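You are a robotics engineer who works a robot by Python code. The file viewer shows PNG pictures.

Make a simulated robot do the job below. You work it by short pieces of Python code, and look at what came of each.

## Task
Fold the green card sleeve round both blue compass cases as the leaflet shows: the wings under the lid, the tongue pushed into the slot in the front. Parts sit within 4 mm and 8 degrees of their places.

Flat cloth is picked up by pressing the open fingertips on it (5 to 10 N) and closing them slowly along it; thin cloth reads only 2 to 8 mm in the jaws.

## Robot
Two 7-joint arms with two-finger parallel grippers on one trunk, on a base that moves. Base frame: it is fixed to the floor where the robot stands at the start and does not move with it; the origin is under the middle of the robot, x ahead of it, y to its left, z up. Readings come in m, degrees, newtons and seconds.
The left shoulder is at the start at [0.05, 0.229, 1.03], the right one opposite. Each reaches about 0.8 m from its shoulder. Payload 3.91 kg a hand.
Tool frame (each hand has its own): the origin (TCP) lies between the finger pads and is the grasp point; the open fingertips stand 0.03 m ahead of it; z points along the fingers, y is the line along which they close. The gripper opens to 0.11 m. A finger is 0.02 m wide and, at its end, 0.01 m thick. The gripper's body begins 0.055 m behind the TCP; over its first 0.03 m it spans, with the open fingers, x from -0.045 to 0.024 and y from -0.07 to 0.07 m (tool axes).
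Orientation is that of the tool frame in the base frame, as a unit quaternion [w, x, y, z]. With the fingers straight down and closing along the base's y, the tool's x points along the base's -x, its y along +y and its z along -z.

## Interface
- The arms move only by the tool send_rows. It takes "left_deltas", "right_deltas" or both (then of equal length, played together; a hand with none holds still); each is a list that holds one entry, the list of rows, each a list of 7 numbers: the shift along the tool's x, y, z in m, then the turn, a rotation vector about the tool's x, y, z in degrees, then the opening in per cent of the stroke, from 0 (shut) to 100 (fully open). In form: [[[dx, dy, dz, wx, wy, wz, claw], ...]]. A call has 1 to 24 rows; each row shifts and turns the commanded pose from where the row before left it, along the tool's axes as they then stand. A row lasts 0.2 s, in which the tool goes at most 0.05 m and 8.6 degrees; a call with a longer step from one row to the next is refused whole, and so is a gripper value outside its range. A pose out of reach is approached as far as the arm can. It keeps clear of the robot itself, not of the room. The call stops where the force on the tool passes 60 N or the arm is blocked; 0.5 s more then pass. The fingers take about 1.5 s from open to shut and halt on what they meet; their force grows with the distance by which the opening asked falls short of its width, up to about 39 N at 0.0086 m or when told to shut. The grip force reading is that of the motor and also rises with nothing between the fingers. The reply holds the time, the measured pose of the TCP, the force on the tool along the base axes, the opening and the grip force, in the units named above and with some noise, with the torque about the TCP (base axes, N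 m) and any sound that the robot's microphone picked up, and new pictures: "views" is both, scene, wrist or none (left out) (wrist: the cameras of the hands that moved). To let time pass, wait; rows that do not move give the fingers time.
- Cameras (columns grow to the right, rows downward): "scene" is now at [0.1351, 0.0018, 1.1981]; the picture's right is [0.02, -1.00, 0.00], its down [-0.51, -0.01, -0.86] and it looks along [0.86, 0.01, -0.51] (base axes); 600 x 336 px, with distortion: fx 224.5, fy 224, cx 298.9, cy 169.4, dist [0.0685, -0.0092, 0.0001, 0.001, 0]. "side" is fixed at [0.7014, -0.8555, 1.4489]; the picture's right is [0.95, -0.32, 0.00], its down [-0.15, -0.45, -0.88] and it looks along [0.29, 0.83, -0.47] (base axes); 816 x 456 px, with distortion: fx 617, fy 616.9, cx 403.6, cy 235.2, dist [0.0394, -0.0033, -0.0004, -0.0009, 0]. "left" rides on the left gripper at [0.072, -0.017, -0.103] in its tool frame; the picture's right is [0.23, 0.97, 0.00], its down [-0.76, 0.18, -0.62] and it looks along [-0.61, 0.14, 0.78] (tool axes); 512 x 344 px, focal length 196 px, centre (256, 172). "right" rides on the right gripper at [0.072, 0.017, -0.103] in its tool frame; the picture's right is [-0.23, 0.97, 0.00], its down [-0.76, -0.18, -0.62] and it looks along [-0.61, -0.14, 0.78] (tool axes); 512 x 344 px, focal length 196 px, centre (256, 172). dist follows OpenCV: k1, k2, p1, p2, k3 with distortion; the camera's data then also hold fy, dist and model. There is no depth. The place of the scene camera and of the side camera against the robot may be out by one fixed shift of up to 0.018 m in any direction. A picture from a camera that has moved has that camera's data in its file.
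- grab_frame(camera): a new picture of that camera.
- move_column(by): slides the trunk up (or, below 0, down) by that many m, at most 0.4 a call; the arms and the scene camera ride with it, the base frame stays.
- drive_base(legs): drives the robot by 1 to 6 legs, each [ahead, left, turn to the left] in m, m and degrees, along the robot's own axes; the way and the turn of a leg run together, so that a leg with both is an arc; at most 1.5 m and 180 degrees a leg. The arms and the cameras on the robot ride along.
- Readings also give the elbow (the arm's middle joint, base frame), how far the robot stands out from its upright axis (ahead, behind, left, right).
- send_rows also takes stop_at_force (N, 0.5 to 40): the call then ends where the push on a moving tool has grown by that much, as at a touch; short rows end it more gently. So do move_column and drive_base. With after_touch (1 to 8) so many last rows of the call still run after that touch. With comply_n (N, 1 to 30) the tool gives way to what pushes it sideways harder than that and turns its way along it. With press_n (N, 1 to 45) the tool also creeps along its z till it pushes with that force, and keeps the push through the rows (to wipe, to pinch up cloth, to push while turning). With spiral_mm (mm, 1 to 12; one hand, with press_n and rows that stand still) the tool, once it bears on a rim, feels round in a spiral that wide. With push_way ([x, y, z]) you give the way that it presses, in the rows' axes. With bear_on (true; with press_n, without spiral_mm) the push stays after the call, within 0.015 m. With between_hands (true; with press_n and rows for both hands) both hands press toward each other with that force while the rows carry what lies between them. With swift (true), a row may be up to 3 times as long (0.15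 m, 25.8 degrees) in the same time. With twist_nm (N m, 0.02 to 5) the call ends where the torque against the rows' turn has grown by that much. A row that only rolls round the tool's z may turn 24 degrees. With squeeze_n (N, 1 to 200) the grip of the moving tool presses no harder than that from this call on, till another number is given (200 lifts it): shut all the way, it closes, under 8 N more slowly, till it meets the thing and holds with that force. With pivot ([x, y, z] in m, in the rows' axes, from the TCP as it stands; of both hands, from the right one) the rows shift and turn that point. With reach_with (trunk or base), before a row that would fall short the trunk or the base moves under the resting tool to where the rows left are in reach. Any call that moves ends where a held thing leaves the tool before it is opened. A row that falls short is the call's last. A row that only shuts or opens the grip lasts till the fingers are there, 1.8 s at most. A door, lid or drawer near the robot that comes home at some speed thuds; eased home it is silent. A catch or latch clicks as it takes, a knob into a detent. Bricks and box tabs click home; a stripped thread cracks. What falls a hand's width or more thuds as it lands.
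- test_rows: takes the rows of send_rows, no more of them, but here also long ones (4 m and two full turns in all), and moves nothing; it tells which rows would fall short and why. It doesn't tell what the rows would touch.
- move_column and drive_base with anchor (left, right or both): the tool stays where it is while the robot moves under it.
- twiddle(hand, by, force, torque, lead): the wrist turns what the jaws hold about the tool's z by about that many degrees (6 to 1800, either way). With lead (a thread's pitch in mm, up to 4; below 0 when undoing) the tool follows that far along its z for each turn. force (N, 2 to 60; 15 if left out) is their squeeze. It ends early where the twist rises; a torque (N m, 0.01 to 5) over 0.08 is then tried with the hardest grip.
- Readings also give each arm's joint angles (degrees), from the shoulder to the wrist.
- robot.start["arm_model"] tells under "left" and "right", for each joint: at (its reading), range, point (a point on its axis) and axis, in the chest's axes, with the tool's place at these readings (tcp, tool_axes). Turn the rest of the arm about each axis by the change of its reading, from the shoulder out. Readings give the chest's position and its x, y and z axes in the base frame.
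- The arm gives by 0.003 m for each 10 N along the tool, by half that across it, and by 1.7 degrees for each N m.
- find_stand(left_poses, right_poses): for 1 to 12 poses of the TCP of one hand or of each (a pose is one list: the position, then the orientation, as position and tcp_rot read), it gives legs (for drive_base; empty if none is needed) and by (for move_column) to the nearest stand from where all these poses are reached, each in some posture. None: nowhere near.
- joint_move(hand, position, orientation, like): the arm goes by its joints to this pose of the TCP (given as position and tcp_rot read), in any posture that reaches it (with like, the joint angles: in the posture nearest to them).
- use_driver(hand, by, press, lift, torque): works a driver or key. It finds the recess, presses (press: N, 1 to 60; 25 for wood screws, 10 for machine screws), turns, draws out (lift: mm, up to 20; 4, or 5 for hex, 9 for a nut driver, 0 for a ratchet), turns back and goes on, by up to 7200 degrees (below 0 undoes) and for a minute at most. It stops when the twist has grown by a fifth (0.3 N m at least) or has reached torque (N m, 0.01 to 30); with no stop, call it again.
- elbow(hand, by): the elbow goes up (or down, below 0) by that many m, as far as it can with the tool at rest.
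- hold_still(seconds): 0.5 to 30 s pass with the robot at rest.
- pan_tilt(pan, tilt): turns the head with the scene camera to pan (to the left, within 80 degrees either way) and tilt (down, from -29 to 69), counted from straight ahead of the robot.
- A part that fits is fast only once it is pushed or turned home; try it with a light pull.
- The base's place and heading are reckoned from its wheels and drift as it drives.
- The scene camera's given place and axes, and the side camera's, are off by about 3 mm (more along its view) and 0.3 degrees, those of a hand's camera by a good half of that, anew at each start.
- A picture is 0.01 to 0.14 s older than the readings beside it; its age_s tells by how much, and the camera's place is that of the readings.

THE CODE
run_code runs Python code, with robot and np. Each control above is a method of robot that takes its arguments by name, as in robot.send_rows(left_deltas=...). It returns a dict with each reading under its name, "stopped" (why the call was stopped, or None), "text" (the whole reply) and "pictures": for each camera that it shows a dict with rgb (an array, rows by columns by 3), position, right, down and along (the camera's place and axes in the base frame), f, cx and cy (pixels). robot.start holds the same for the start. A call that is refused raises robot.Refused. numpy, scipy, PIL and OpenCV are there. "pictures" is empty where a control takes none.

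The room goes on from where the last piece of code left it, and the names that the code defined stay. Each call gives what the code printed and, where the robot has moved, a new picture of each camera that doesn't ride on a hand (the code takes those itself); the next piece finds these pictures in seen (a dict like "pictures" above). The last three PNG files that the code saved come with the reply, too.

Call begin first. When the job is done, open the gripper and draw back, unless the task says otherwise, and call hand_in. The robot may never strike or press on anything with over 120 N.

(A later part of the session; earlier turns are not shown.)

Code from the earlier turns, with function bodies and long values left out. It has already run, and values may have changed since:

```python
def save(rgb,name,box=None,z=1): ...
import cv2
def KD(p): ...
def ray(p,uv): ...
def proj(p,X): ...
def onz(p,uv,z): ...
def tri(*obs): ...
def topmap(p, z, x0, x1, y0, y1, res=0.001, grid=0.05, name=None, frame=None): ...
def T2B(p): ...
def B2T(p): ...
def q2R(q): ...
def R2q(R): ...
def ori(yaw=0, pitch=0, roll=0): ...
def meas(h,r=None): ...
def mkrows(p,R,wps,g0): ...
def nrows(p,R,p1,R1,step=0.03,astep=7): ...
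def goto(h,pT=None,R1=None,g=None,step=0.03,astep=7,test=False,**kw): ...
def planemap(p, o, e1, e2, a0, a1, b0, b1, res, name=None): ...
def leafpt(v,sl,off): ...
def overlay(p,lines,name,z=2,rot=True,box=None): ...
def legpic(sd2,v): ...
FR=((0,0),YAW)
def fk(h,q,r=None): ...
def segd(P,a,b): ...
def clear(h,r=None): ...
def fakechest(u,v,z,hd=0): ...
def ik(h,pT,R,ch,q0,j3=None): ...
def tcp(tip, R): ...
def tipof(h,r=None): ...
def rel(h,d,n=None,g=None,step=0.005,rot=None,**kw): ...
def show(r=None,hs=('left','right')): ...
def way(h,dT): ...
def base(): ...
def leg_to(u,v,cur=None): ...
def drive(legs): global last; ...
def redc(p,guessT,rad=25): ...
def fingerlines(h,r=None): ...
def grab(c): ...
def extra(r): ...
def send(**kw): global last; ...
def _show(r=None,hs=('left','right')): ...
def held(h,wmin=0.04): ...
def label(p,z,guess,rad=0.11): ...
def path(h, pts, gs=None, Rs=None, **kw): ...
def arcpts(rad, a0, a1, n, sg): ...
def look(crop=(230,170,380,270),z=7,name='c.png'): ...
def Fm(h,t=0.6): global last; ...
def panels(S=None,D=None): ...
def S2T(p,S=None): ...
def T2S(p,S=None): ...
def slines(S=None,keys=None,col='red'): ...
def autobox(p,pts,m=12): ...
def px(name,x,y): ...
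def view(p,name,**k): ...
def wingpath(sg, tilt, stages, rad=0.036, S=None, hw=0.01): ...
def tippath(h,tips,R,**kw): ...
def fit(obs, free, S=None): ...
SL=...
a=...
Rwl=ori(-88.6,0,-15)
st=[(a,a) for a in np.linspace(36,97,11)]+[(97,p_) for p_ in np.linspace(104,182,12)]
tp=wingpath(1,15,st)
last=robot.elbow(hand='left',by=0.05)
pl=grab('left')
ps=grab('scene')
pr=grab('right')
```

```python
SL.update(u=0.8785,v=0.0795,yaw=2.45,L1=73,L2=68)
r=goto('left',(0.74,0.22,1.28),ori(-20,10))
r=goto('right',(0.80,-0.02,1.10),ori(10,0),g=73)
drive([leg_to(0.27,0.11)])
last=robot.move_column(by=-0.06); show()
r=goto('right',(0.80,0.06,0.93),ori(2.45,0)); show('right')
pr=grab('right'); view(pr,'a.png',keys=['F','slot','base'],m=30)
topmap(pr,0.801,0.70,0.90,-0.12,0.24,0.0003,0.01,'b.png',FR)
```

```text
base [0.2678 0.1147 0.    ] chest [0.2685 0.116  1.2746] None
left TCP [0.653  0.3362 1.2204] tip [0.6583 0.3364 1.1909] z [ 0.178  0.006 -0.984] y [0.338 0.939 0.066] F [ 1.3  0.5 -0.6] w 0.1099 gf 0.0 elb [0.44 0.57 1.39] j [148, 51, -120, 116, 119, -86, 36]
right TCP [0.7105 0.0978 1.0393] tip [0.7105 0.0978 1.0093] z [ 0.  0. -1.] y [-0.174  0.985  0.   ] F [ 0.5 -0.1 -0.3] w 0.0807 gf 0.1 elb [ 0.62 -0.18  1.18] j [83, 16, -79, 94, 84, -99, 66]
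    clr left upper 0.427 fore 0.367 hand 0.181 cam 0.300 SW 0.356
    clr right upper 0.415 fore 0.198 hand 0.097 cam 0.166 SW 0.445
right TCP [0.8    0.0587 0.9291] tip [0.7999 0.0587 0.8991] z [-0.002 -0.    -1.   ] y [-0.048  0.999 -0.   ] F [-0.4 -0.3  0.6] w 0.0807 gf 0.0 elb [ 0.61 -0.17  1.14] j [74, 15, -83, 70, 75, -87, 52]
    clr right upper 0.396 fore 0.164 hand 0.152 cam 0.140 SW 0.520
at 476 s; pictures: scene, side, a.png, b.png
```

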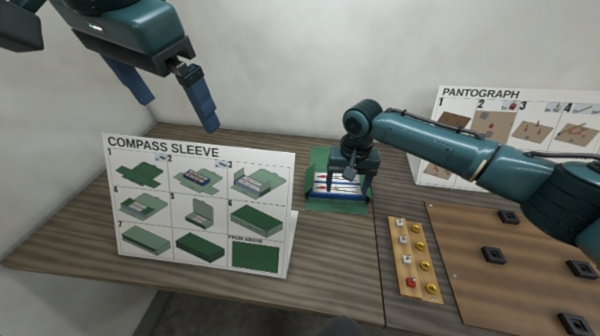

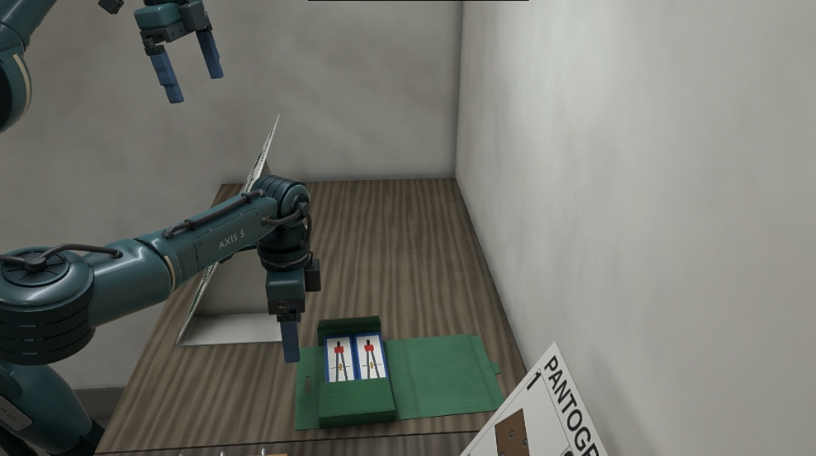

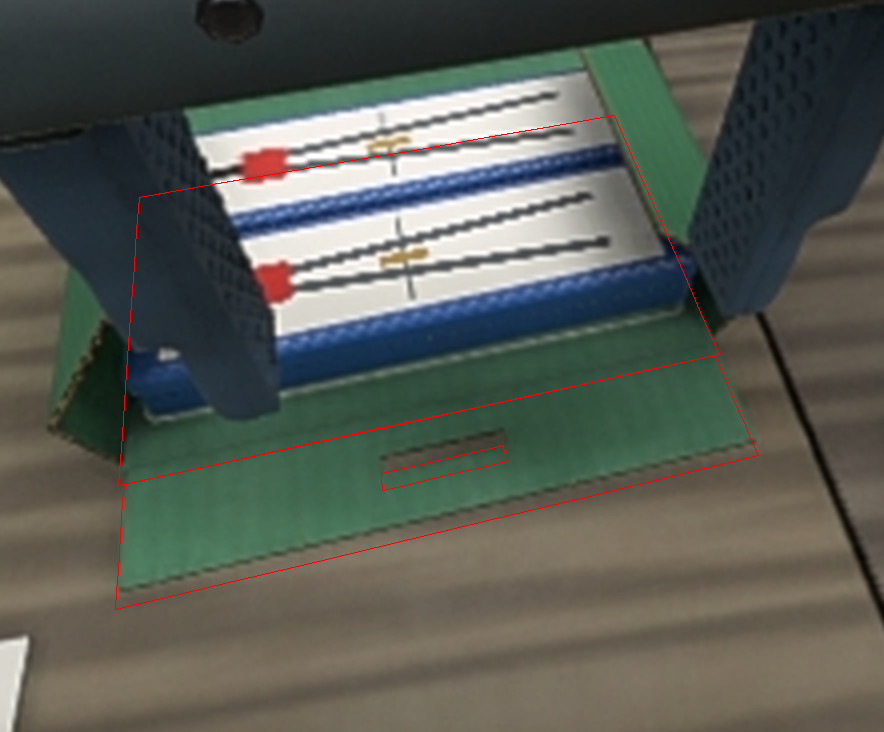

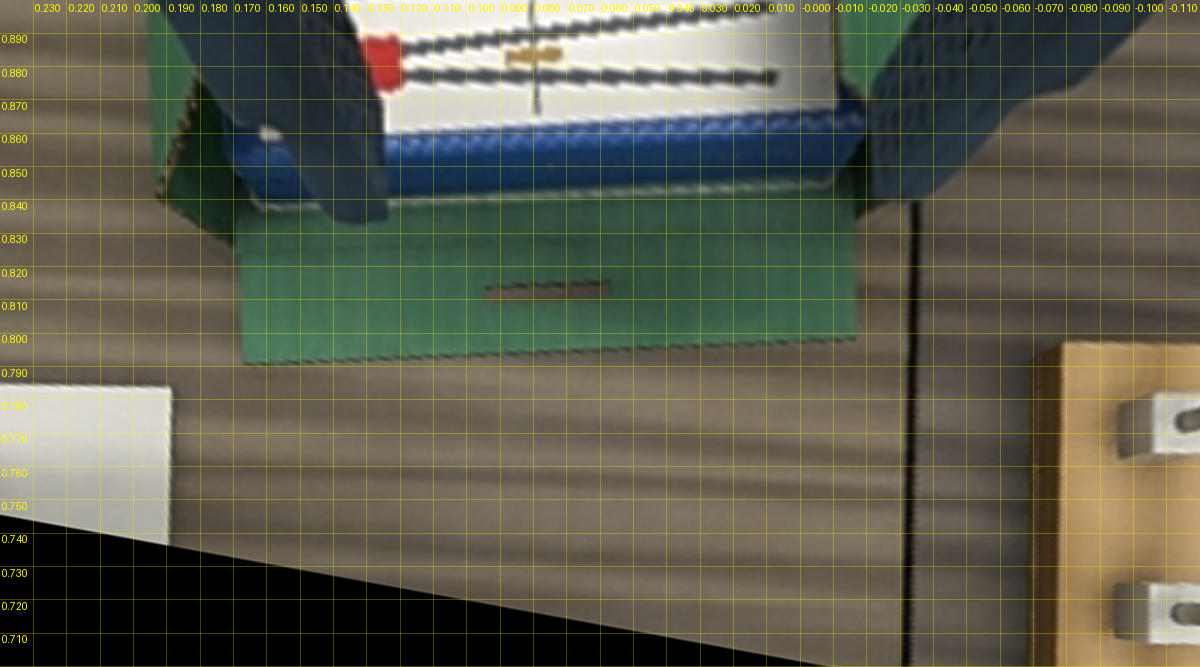

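```python
SL.update(u=0.8828,v=0.0785,yaw=2.4)
Rd=ori(2.4,0)
r=goto('right',tcp((0.807,0.0753,0.83),Rd),Rd,step=0.015)
r=goto('right',tcp((0.807,0.0753,0.808),Rd),Rd,step=0.005); show('right')
r=rel('right',(0,0,-0.012),step=0.001,stop_at_force=2.5); 
r=rel('right',(0,0,0),n=4,press_n=8); show('right')
r=rel('right',(-0.02,-0.015,0),n=12,rot=(0,0,-3.3),press_n=8); show('right')
r=rel('right',(-0.07,0.001,0),n=20,press_n=8); show('right')
pr=grab('right'); topmap(pr,0.801,0.66,0.80,-0.12,0.24,0.0003,0.01,'b.png',FR)
```

```text
right TCP [0.8066 0.0764 0.8386] tip [0.8065 0.0764 0.8086] z [-0.004  0.001 -1.   ] y [-0.04   0.999  0.002] F [ 0.3 -0.7 -0.4] w 0.0807 gf 0.0 elb [ 0.61 -0.14  1.1 ] j [67, 7, -86, 56, 71, -78, 47]
    clr right upper 0.355 fore 0.145 hand 0.145 cam 0.137 SW 0.556
  !! ["stopped in row 9 (right hand): the force on the tool changed by as much as was asked; the commanded pose now lies on the row's line, as far along as t"]
right TCP [0.8066 0.0754 0.8315] tip [0.8065 0.0754 0.8015] z [-0.002 -0.    -1.   ] y [-0.04   0.999 -0.   ] F [-1.9  0.8  8.9] w 0.0808 gf 0.1 elb [ 0.61 -0.13  1.09] j [66, 7, -86, 55, 70, -77, 47]
    clr right upper 0.352 fore 0.146 hand 0.146 cam 0.139 SW 0.559
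right TCP [0.7887 0.0624 0.8309] tip [0.7887 0.0624 0.8009] z [ 0.002  0.    -1.   ] y [0.014 1.    0.   ] F [2.7 3.8 7. ] w 0.0804 gf 0.1 elb [ 0.6  -0.16  1.09] j [65, 12, -86, 64, 69, -78, 54]
    clr right upper 0.379 fore 0.148 hand 0.148 cam 0.141 SW 0.537
right TCP [0.7203 0.0622 0.8309] tip [0.7205 0.0622 0.8009] z [ 0.008 -0.001 -1.   ] y [ 0.018  1.    -0.001] F [4.6 0.1 9.3] w 0.0809 gf 0.0 elb [ 0.59 -0.2   1.08] j [62, 19, -87, 84, 64, -80, 67]
    clr right upper 0.418 fore 0.133 hand 0.133 cam 0.132 SW 0.478
at 489 s; pictures: scene, side, b.png
```

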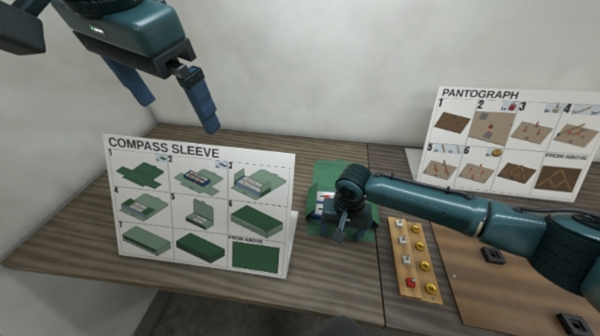

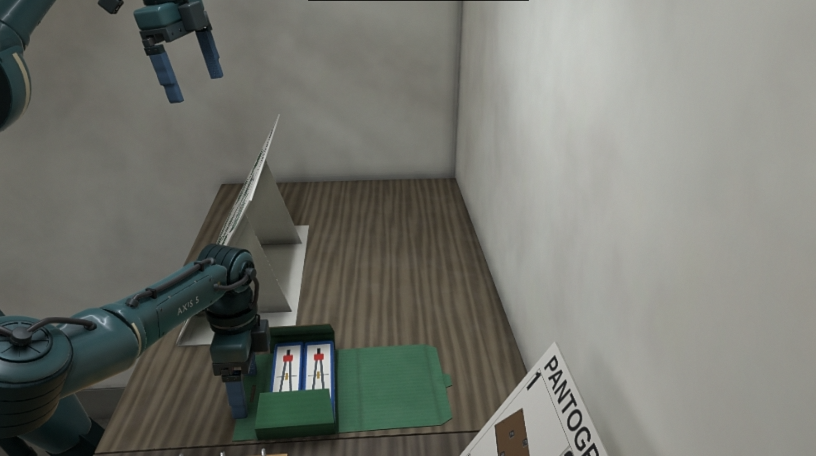

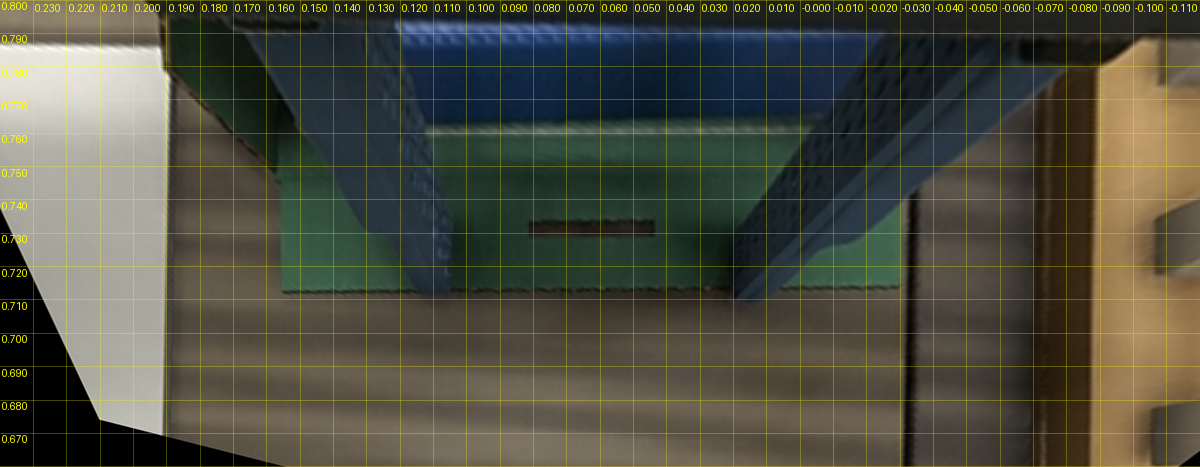

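```python
Rd=ori(-0.6,0)
def pull(u0,v0,du,dv,N=13):
    rel('right',(0,0,0.008),step=0.004)
    goto('right',tcp((u0,v0,0.807),Rd),Rd,step=0.006)
    rel('right',(0,0,-0.010),step=0.001,stop_at_force=2.5)
    rel('right',(0,0,0),n=4,press_n=N)
    rel('right',(du,dv,0),n=24,press_n=N); show('right')
    return grab('right')
pr=pull(0.732,0.0625,-0.09,0.001)
topmap(pr,0.801,0.57,0.71,-0.12,0.24,0.0003,0.01,'b.png',FR)
```

```text
!! ["stopped in row 9 (right hand): the force on the tool changed by as much as was asked; the commanded pose now lies on the row's line, as far along as t"]
right TCP [0.6448 0.0642 0.831 ] tip [0.6453 0.0642 0.801 ] z [ 0.016 -0.    -1.   ] y [0.01 1.   0.  ] F [ 5.8  0.9 13.1] w 0.0806 gf 0.0 elb [ 0.57 -0.22  1.06] j [58, 24, -89, 101, 58, -83, 79]
    clr right upper 0.442 fore 0.143 hand 0.130 cam 0.150 SW 0.416
at 500 s; pictures: scene, side, b.png
```

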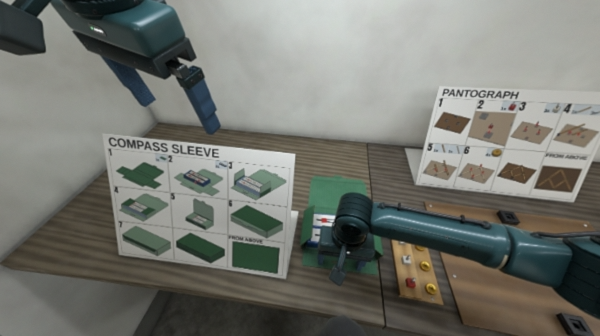

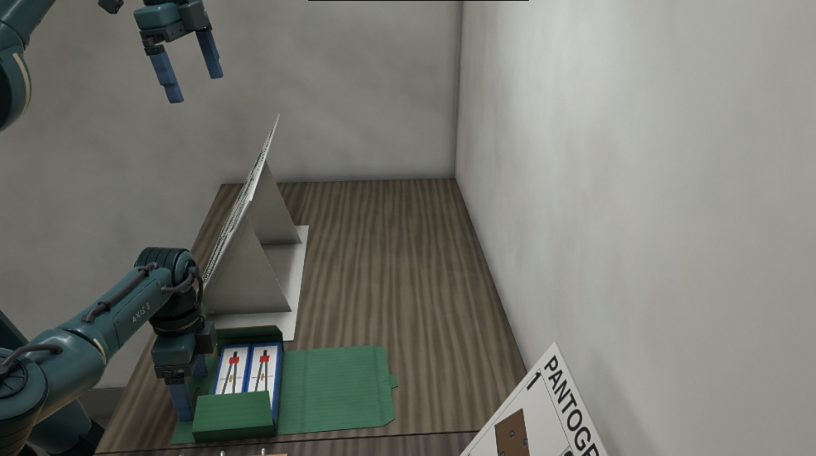

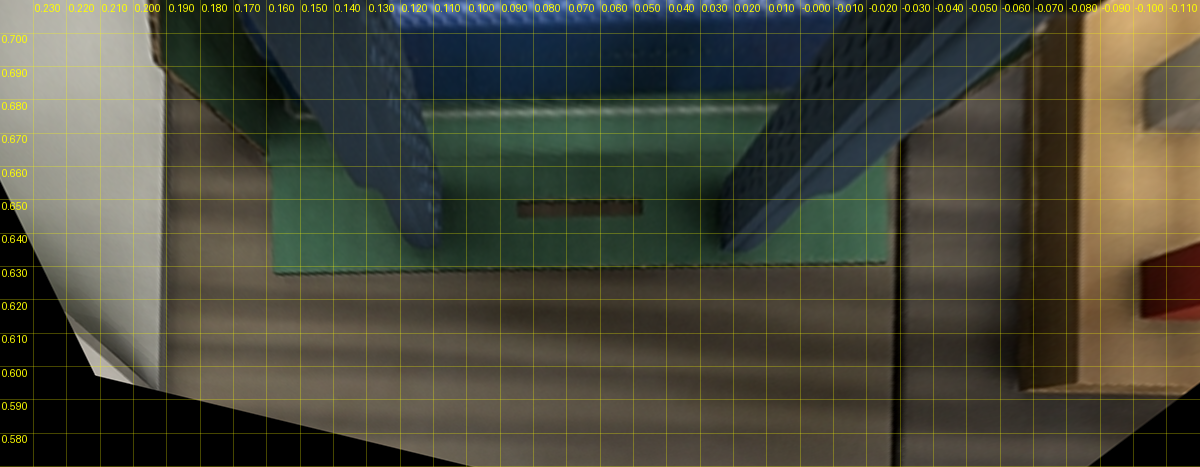

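```python
r=rel('right',(-0.08,-0.003,0),n=24,rot=(0,0,-1.0),press_n=13); show('right')
r=rel('right',(0.002,0,0.012),step=0.004)
r=goto('right',(0.59,0.045,0.95),ori(12,0),g=100); show('right')
pr=grab('right'); topmap(pr,0.801,0.49,0.76,-0.10,0.22,0.00028,0.01,'b.png',FR)
topmap(pr,0.8293,0.56,0.72,-0.05,0.19,0.00022,0.01,'c.png',FR)
```

```text
right TCP [0.5668 0.0607 0.8323] tip [0.5673 0.0607 0.8023] z [ 0.014 -0.    -1.   ] y [ 0.026  1.    -0.   ] F [ 5.5  0.3 12.6] w 0.0804 gf 0.1 elb [ 0.55 -0.24  1.05] j [53, 27, -91, 116, 51, -88, 91]
    clr right upper 0.457 fore 0.183 hand 0.136 cam 0.195 SW 0.356
right TCP [0.5881 0.0452 0.9503] tip [0.588  0.045  0.9203] z [-0.002 -0.007 -1.   ] y [-0.213  0.977 -0.006] F [-0.4  0.9  0.7] w 0.1099 gf 0.0 elb [ 0.57 -0.25  1.11] j [66, 30, -82, 124, 70, -97, 78]
    clr right upper 0.472 fore 0.223 hand 0.165 cam 0.245 SW 0.322
at 508 s; pictures: scene, side, b.png, c.png
```

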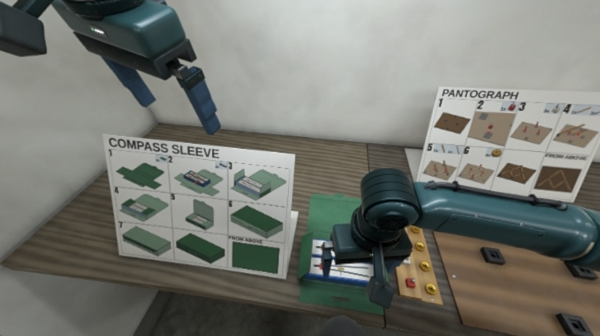

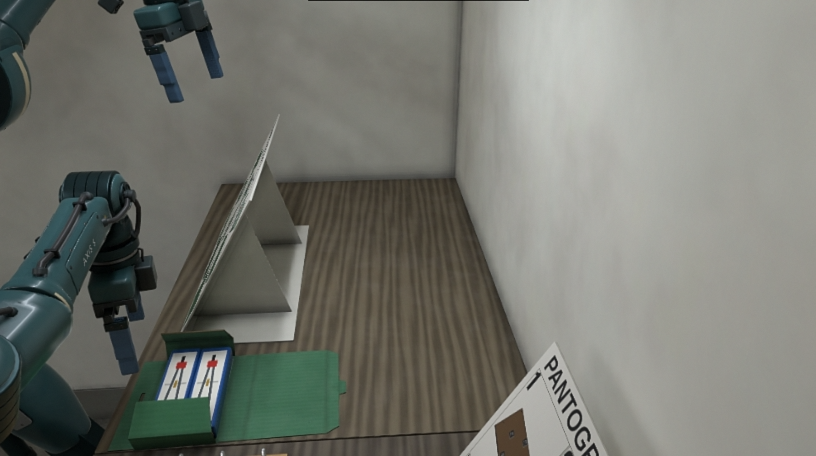

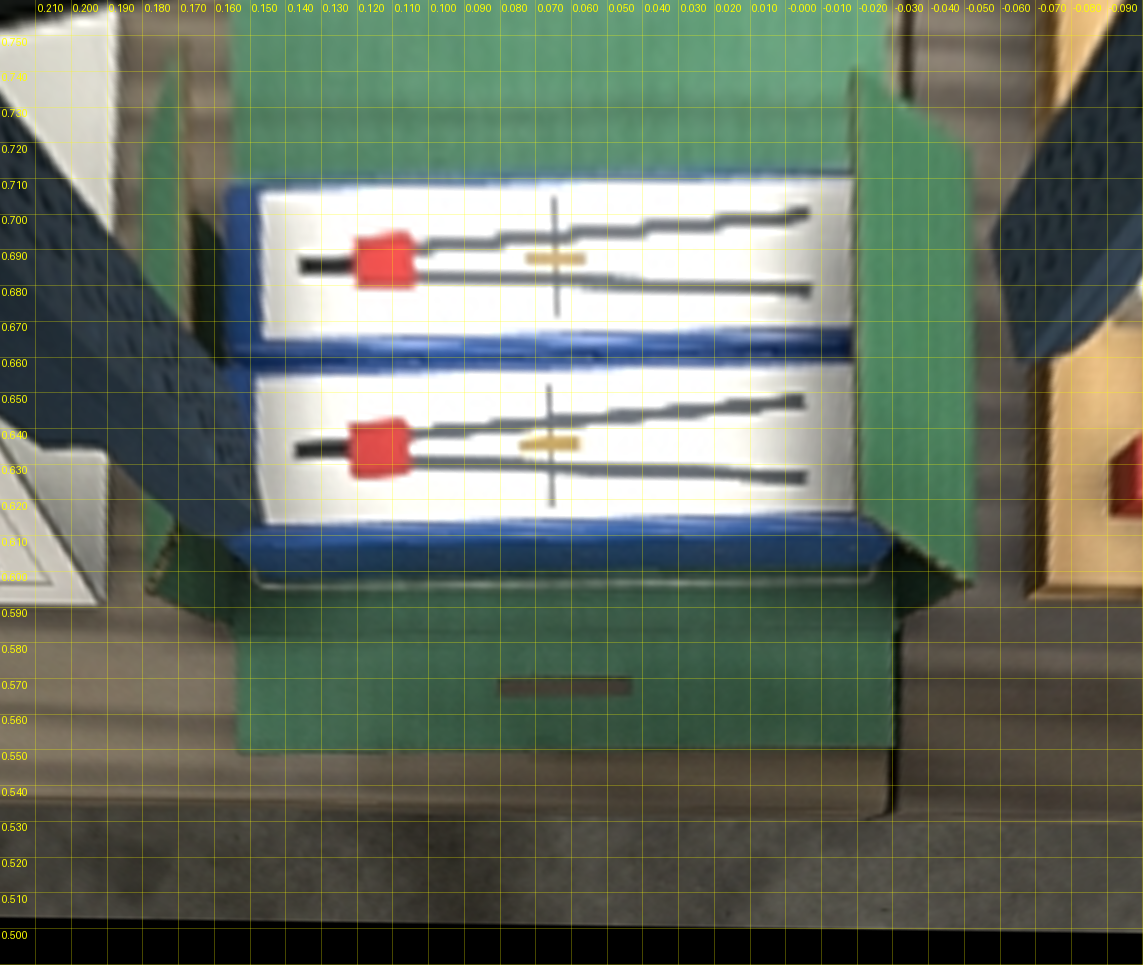

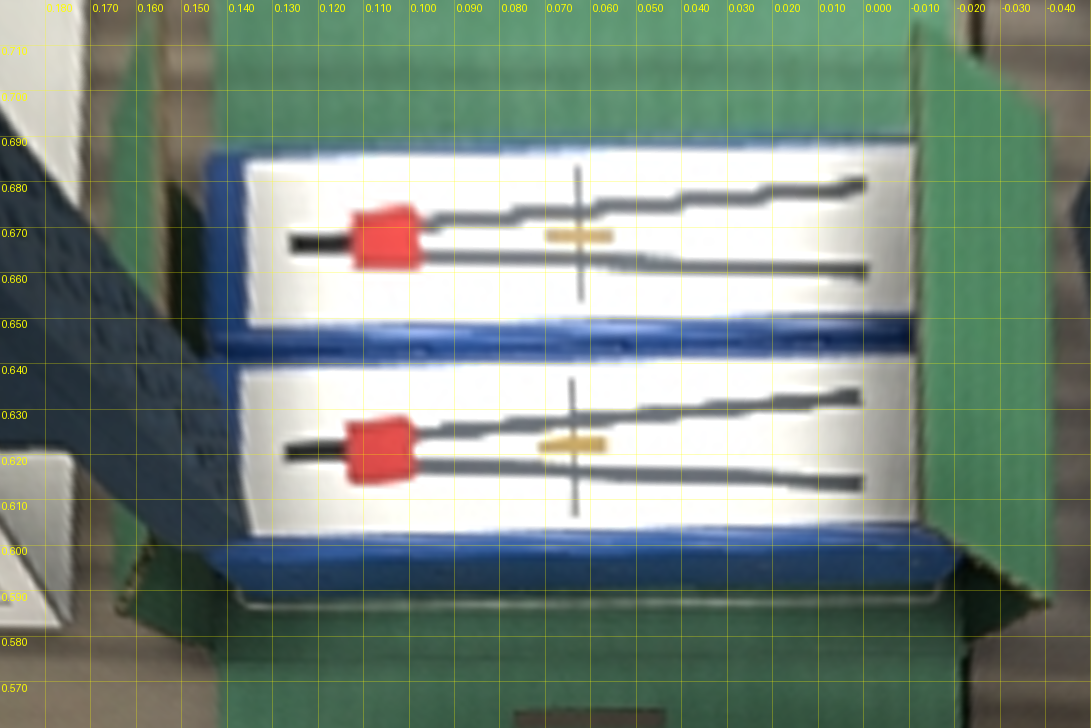

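```python
SL.update(u=0.638,v=0.0622,yaw=0.4)
def measure(p,z=0.801):
    # slot (on the card plane) and red heads (on the case tops)
    res=0.0002; c=S2T((-0.0705,0,0)); x1,y1=c[0]+0.016,c[1]+0.04
    im=np.array(topmap(p,z,c[0]-0.016,x1,c[1]-0.04,y1,res,0,None,FR)).astype(float)
    g=im[...,1]-im[...,0]; m=(g<0.45*np.median(g)).astype(np.uint8)
    n,lab,st,ce=cv2.connectedComponentsWithStats(m); out={}
    for i in range(1,n):
        if 0.03<st[i,2]*res<0.045: out['slot']=np.array([x1-ce[i][1]*res,y1-ce[i][0]*res])
    c=S2T((0.005,0.046,0)); x1,y1=c[0]+0.06,c[1]+0.03
    im=np.array(topmap(p,0.8293,c[0]-0.06,x1,c[1]-0.03,y1,res,0,None,FR)).astype(float)
    m=((im[...,0]>1.5*im[...,1])&(im[...,0]>1.5*im[...,2])).astype(np.uint8)
    n,lab,st,ce=cv2.connectedComponentsWithStats(m)
    out['red']=sorted([(round(x1-ce[i][1]*res,4),round(y1-ce[i][0]*res,4),round(st[i,4]*res*res*1e6)) for i in range(1,n) if st[i,4]*res*res>6e-5])
    return out
print(measure(pr))
Rc=ori(90.4,0)
r=goto('right',(0.645,0.061,0.92),Rc,g=38); r=rel('right',(0,0,0),n=3)
r=goto('right',tcp((0.645,0.061,0.838),Rc),Rc,step=0.01)
r=rel('right',(0,0,-0.012),step=0.001,stop_at_force=2.5)
r=rel('right',(0,0,0),n=4,press_n=6); show('right')
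pa=grab('right'); topmap(pa,0.801,0.51,0.72,-0.04,0.12,0.0002,0.01,'a.png',FR)
r=rel('right',(-0.015,0,0),n=10,press_n=6); show('right')
pb=grab('right'); topmap(pb,0.801,0.51,0.72,-0.04,0.12,0.0002,0.01,'b.png',FR)
print(measure(pa)); SL['u']-=0.015; print(measure(pb))
```

```text
{'slot': array([0.5677, 0.062 ]), 'red': [(np.float64(0.6208), np.float64(0.1065), 208), (np.float64(0.6674), np.float64(0.1051), 196)]}
  !! ["stopped in row 13 (right hand): the force on the tool changed by as much as was asked; the commanded pose now lies on the row's line, as far along as "]
right TCP [0.6446 0.0613 0.8602] tip [0.6447 0.0614 0.8302] z [ 0.001  0.004 -1.   ] y [-1.    -0.01  -0.001] F [ 1.3 -1.1  5.7] w 0.0421 gf 0.5 elb [ 0.58 -0.23  1.1 ] j [66, 25, -94, 104, 65, -81, -9]
    clr right upper 0.449 fore 0.151 hand 0.134 cam 0.208 SW 0.406
right TCP [0.633  0.0617 0.8581] tip [0.633  0.062  0.8281] z [ 0.003  0.008 -1.   ] y [-1.    -0.011 -0.003] F [ 2.6 -0.2  4.8] w 0.0416 gf 0.0 elb [ 0.58 -0.23  1.1 ] j [65, 26, -94, 107, 64, -82, -6]
    clr right upper 0.451 fore 0.157 hand 0.134 cam 0.209 SW 0.394
{'slot': array([0.5653, 0.0609]), 'red': [(np.float64(0.6222), np.float64(0.1059), 128), (np.float64(0.6665), np.float64(0.1045), 216)]}
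{'slot': array([0.5648, 0.0612]), 'red': [(np.float64(0.6086), np.float64(0.1061), 124), (np.float64(0.6621), np.float64(0.1051), 134)]}
at 519 s; pictures: scene, side, a.png, b.png
```

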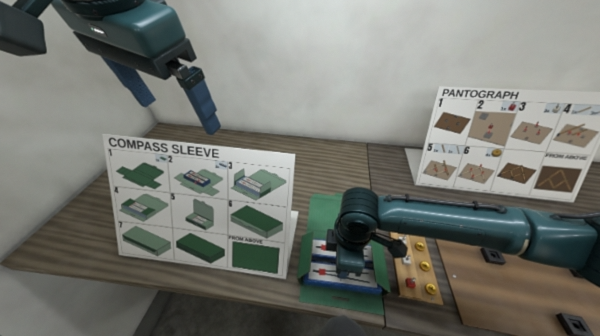

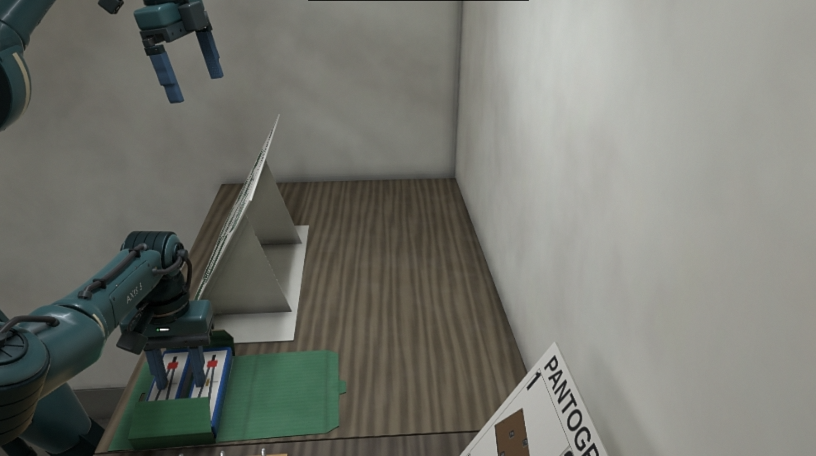

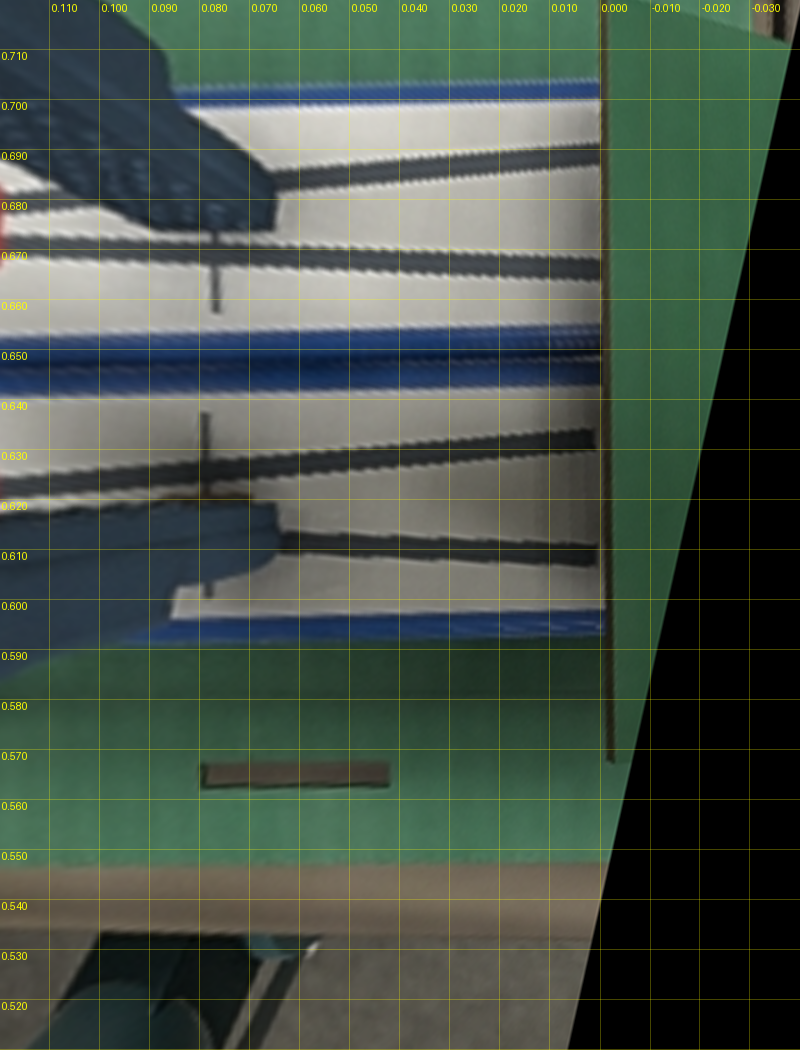

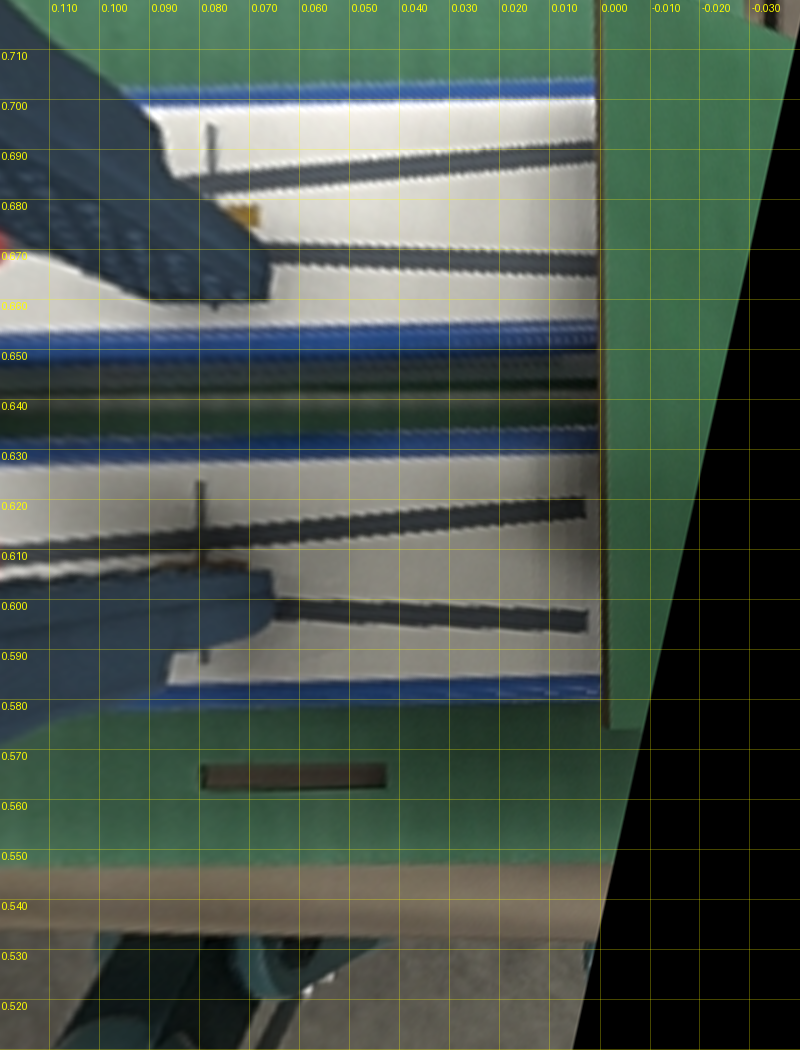

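```python
SL['u']+=0.015
r=rel('right',(0.013,0.0,0),n=10,press_n=6); show('right')
pb=grab('right'); print(measure(pb))
r=rel('right',(0,0,0.06),step=0.01)
Rd=ori(0.4,0)
r=goto('right',tcp((0.735,0.062,0.89),Rd),Rd,g=65); r=rel('right',(0,0,0),n=2)
r=goto('right',tcp((0.735,0.062,0.808),Rd),Rd,step=0.012); show('right')
r=rel('right',(0,0,-0.010),step=0.001,stop_at_force=2.5)
r=rel('right',(0,0,0),n=4,press_n=12)
r=rel('right',(-0.042,0,0),n=20,press_n=12); show('right')
r=rel('right',(0.002,0,0.07),step=0.01)
r=goto('right',(0.56,0.05,0.93),ori(12,0),g=100); show('right')
SL['u']-=0.038
pr=grab('right'); topmap(pr,0.801,0.47,0.72,-0.10,0.22,0.00028,0.01,'b.png',FR); print(measure(pr))
```

```text
right TCP [0.6425 0.0612 0.8595] tip [0.6425 0.0613 0.8295] z [ 0.001  0.002 -1.   ] y [-1.    -0.011 -0.001] F [-2.9 -0.3  4.9] w 0.0416 gf 0.1 elb [ 0.58 -0.23  1.1 ] j [66, 25, -94, 104, 65, -82, -8]
    clr right upper 0.449 fore 0.151 hand 0.134 cam 0.208 SW 0.404
{'slot': array([0.5689, 0.061 ]), 'red': [(np.float64(0.619), np.float64(0.1059), 82), (np.float64(0.6749), np.float64(0.1055), 113)]}
right TCP [0.7367 0.0623 0.8355] tip [0.7367 0.0621 0.8055] z [ 0.001 -0.006 -1.   ] y [-0.004  1.    -0.006] F [ 0.2  0.1 -0.4] w 0.0719 gf 0.2 elb [ 0.58 -0.19  1.07] j [60, 17, -82, 80, 62, -83, 62]
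    clr right upper 0.408 fore 0.132 hand 0.132 cam 0.132 SW 0.492
  !! ["stopped in row 8 (right hand): the force on the tool changed by as much as was asked; the commanded pose now lies on the row's line, as far along as t"]
right TCP [0.699  0.0638 0.8324] tip [0.6993 0.0638 0.8024] z [ 0.01   0.001 -1.   ] y [-0.006  1.     0.001] F [ 6.  -0.1 11.5] w 0.0716 gf 0.1 elb [ 0.57 -0.21  1.06] j [57, 21, -83, 89, 59, -84, 68]
    clr right upper 0.425 fore 0.131 hand 0.131 cam 0.135 SW 0.460
right TCP [0.5597 0.0463 0.9319] tip [0.5599 0.0464 0.9019] z [ 0.007  0.004 -1.   ] y [-0.209  0.978  0.002] F [ 0.1  0.5 -0.9] w 0.1099 gf 0.1 elb [ 0.56 -0.25  1.08] j [60, 30, -82, 128, 64, -99, 81]
    clr right upper 0.469 fore 0.234 hand 0.171 cam 0.257 SW 0.303
{'slot': array([0.5315, 0.0619]), 'red': [(np.float64(0.5772), np.float64(0.1063), 206), (np.float64(0.6398), np.float64(0.1045), 206)]}
at 539 s; pictures: scene, side, b.png
```

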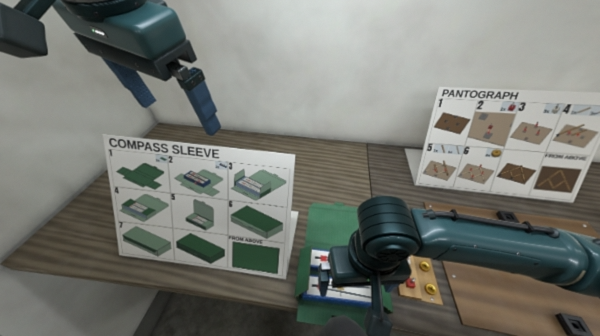

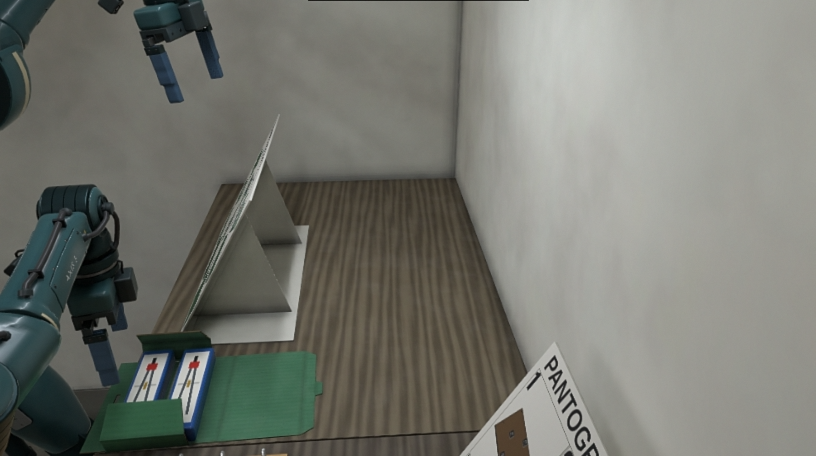

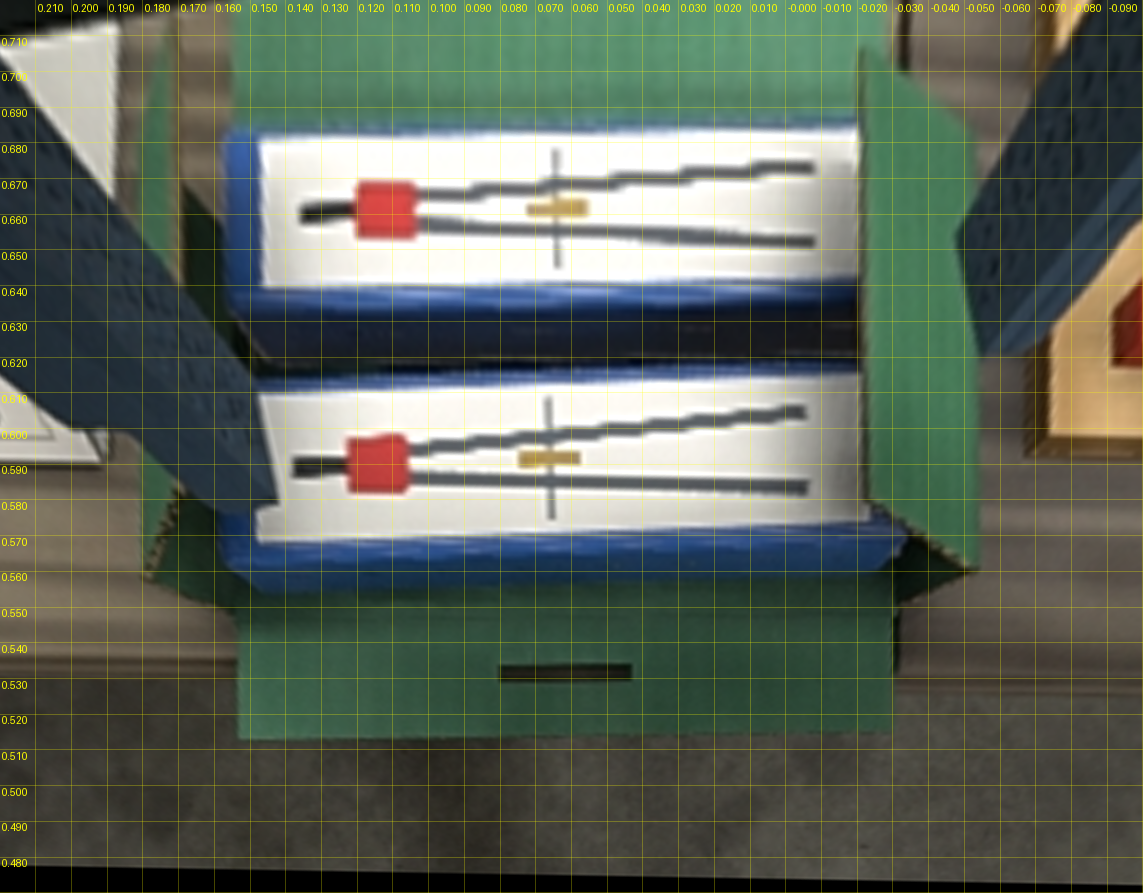

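```python
SL.update(u=0.602,v=0.0624,yaw=0.45)
def topview(u=None):
    goto('right',(SL['u']-0.035,SL['v']-0.012,0.93),ori(12,0),g=100); rel('right',(0,0,0),n=3)
    p=grab('right'); m=measure(p); 
    if 'slot' in m:
        c=m['slot']+0.0705*np.array([np.cos(np.radians(SL['yaw'])),np.sin(np.radians(SL['yaw']))]); SL.update(u=c[0],v=c[1])
        for (u_,v_,a),x0 in zip(m['red'],(-0.0186,0.0279)):
            print('case offset mm',((T2S((u_,v_,0))[:2]-np.array([x0,0.0442]))*1000).round(1),a)
    print(m,SL['u'],SL['v']); return p
Rc=ori(90.45,0)
r=goto('right',(0.640,0.060,0.91),Rc,g=0); r=rel('right',(0,0,0),n=3)
r=goto('right',tcp((0.640,0.060,0.838),Rc),Rc,step=0.01)
r=rel('right',(0,0,-0.012),step=0.001,stop_at_force=2.5)
r=rel('right',(0,0,0),n=3,press_n=4); show('right')
r=rel('right',(-0.011,0.0028,0),n=10,press_n=4); show('right')
r=rel('right',(0,0,0.05),step=0.01)
pr=topview(); topmap(pr,0.8293,0.52,0.70,-0.05,0.18,0.00022,0.01,'b.png',FR)
```

```text
!! ["stopped in row 13 (right hand): the force on the tool changed by as much as was asked; the commanded pose now lies on the row's line, as far along as "]
right TCP [0.6405 0.0605 0.8582] tip [0.6406 0.0604 0.8282] z [ 0.002 -0.004 -1.   ] y [-1.    -0.01  -0.002] F [ 0.2 -0.9  5. ] w 0.0003 gf 27.2 elb [ 0.58 -0.23  1.09] j [64, 25, -93, 105, 64, -83, -9]
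    clr right upper 0.451 fore 0.154 hand 0.136 cam 0.208 SW 0.403
right TCP [0.6318 0.0621 0.8595] tip [0.632  0.062  0.8295] z [ 0.006 -0.002 -1.   ] y [-1.    -0.008 -0.006] F [ 2.3 -0.7  4.9] w 0.0003 gf 27.8 elb [ 0.58 -0.23  1.09] j [64, 25, -93, 106, 63, -83, -7]
    clr right upper 0.450 fore 0.156 hand 0.133 cam 0.208 SW 0.396
case offset mm [-5.3  0.4] 213
case offset mm [-0.5  1.1] 212
{'slot': array([0.5319, 0.0636]), 'red': [(np.float64(0.5781), np.float64(0.1085), 213), (np.float64(0.6294), np.float64(0.1096), 212)]} 0.6023836455002284 0.0641291457286432
at 555 s; pictures: scene, side, b.png
```

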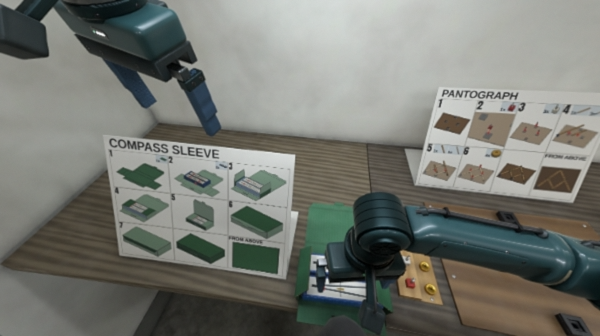

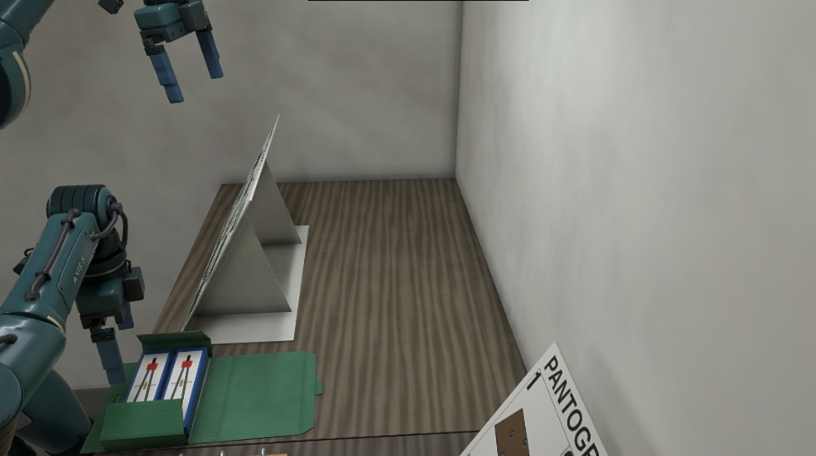

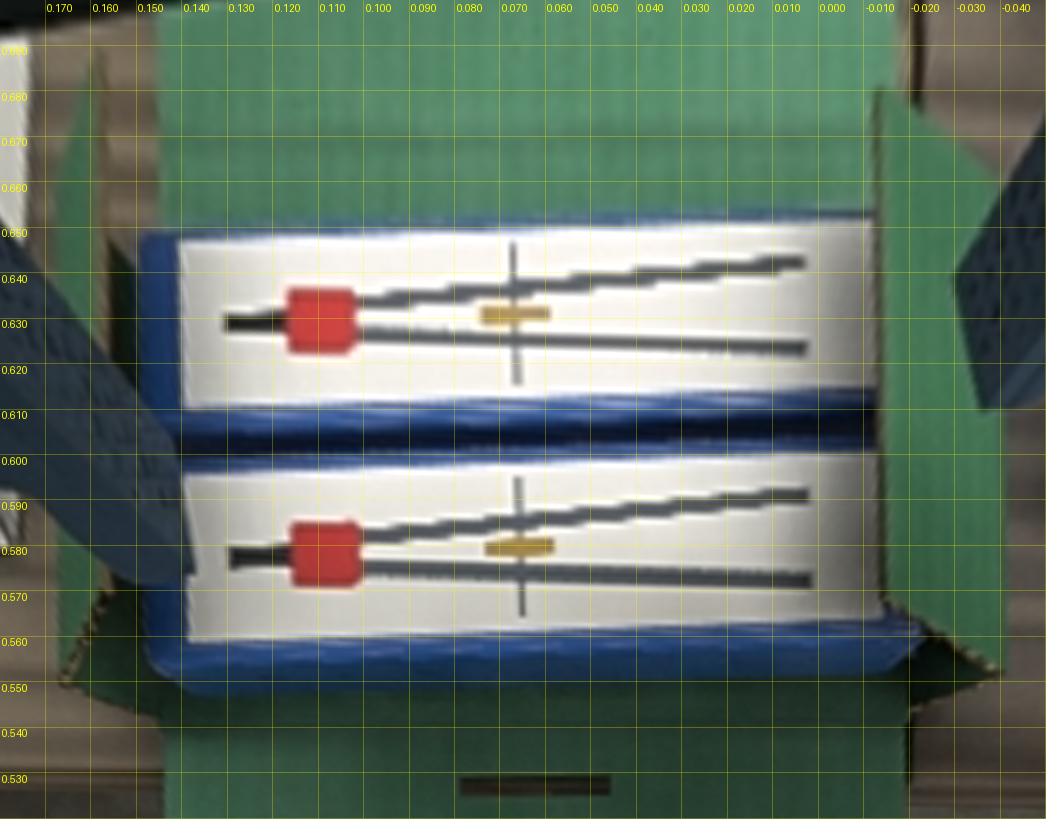

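```python
Rc=ori(90.6,0)
r=goto('right',(0.604,0.064,0.90),Rc,g=100)
r=goto('right',(0.604,0.064,0.868),Rc,step=0.008); show('right')
pa=grab('right'); topmap(pa,0.8293,0.53,0.68,-0.01,0.14,0.0002,0.01,'a.png',FR); print(measure(pa))
r=goto('right',(0.6045,0.064,0.843),Rc,step=0.003,stop_at_force=3); show('right')
r=rel('right',(0.0015,0,0),n=2)
r=rel('right',(0,0,0),n=5,g=70,squeeze_n=4); show('right')
r=rel('right',(0,0,0),n=3,g=100)
r=rel('right',(0,0,0.05),step=0.008)
pr=topview(); topmap(pr,0.8293,0.52,0.70,-0.05,0.18,0.00022,0.01,'b.png',FR)
```

```text
right TCP [0.6031 0.0651 0.8698] tip [0.6031 0.065  0.8398] z [ 0.    -0.003 -1.   ] y [-1.    -0.013 -0.   ] F [-0.4 -0.1  0.3] w 0.11 gf 0.1 elb [ 0.58 -0.23  1.09] j [64, 26, -93, 112, 62, -85, -2]
    clr right upper 0.451 fore 0.170 hand 0.129 cam 0.212 SW 0.371
{'red': [(np.float64(0.5768), np.float64(0.1054), 214), (np.float64(0.6278), np.float64(0.1062), 211)]}
right TCP [0.6059 0.0638 0.8437] tip [0.6059 0.0638 0.8137] z [ 0.    -0.003 -1.   ] y [-1.    -0.013 -0.   ] F [-0.9 -0.1 -0.7] w 0.11 gf 0.0 elb [ 0.57 -0.23  1.08] j [61, 25, -95, 109, 59, -82, -3]
    clr right upper 0.450 fore 0.162 hand 0.130 cam 0.209 SW 0.384
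right TCP [0.605  0.0638 0.8419] tip [0.605  0.0639 0.8119] z [-0.002  0.001 -1.   ] y [-1.    -0.007  0.002] F [ 0.1 -0.5 -0.3] w 0.0916 gf 5.0 elb [ 0.57 -0.23  1.08] j [61, 25, -95, 109, 60, -82, -3]
    clr right upper 0.450 fore 0.161 hand 0.130 cam 0.210 SW 0.385
case offset mm [-2.6 -0.6] 211
case offset mm [-2.9  0.7] 208
{'slot': array([0.5322, 0.0645]), 'red': [(np.float64(0.5812), np.float64(0.1084), 211), (np.float64(0.6273), np.float64(0.1101), 208)]} 0.6027030422519686 0.06500687194674065
at 574 s; pictures: scene, side, a.png, b.png
```

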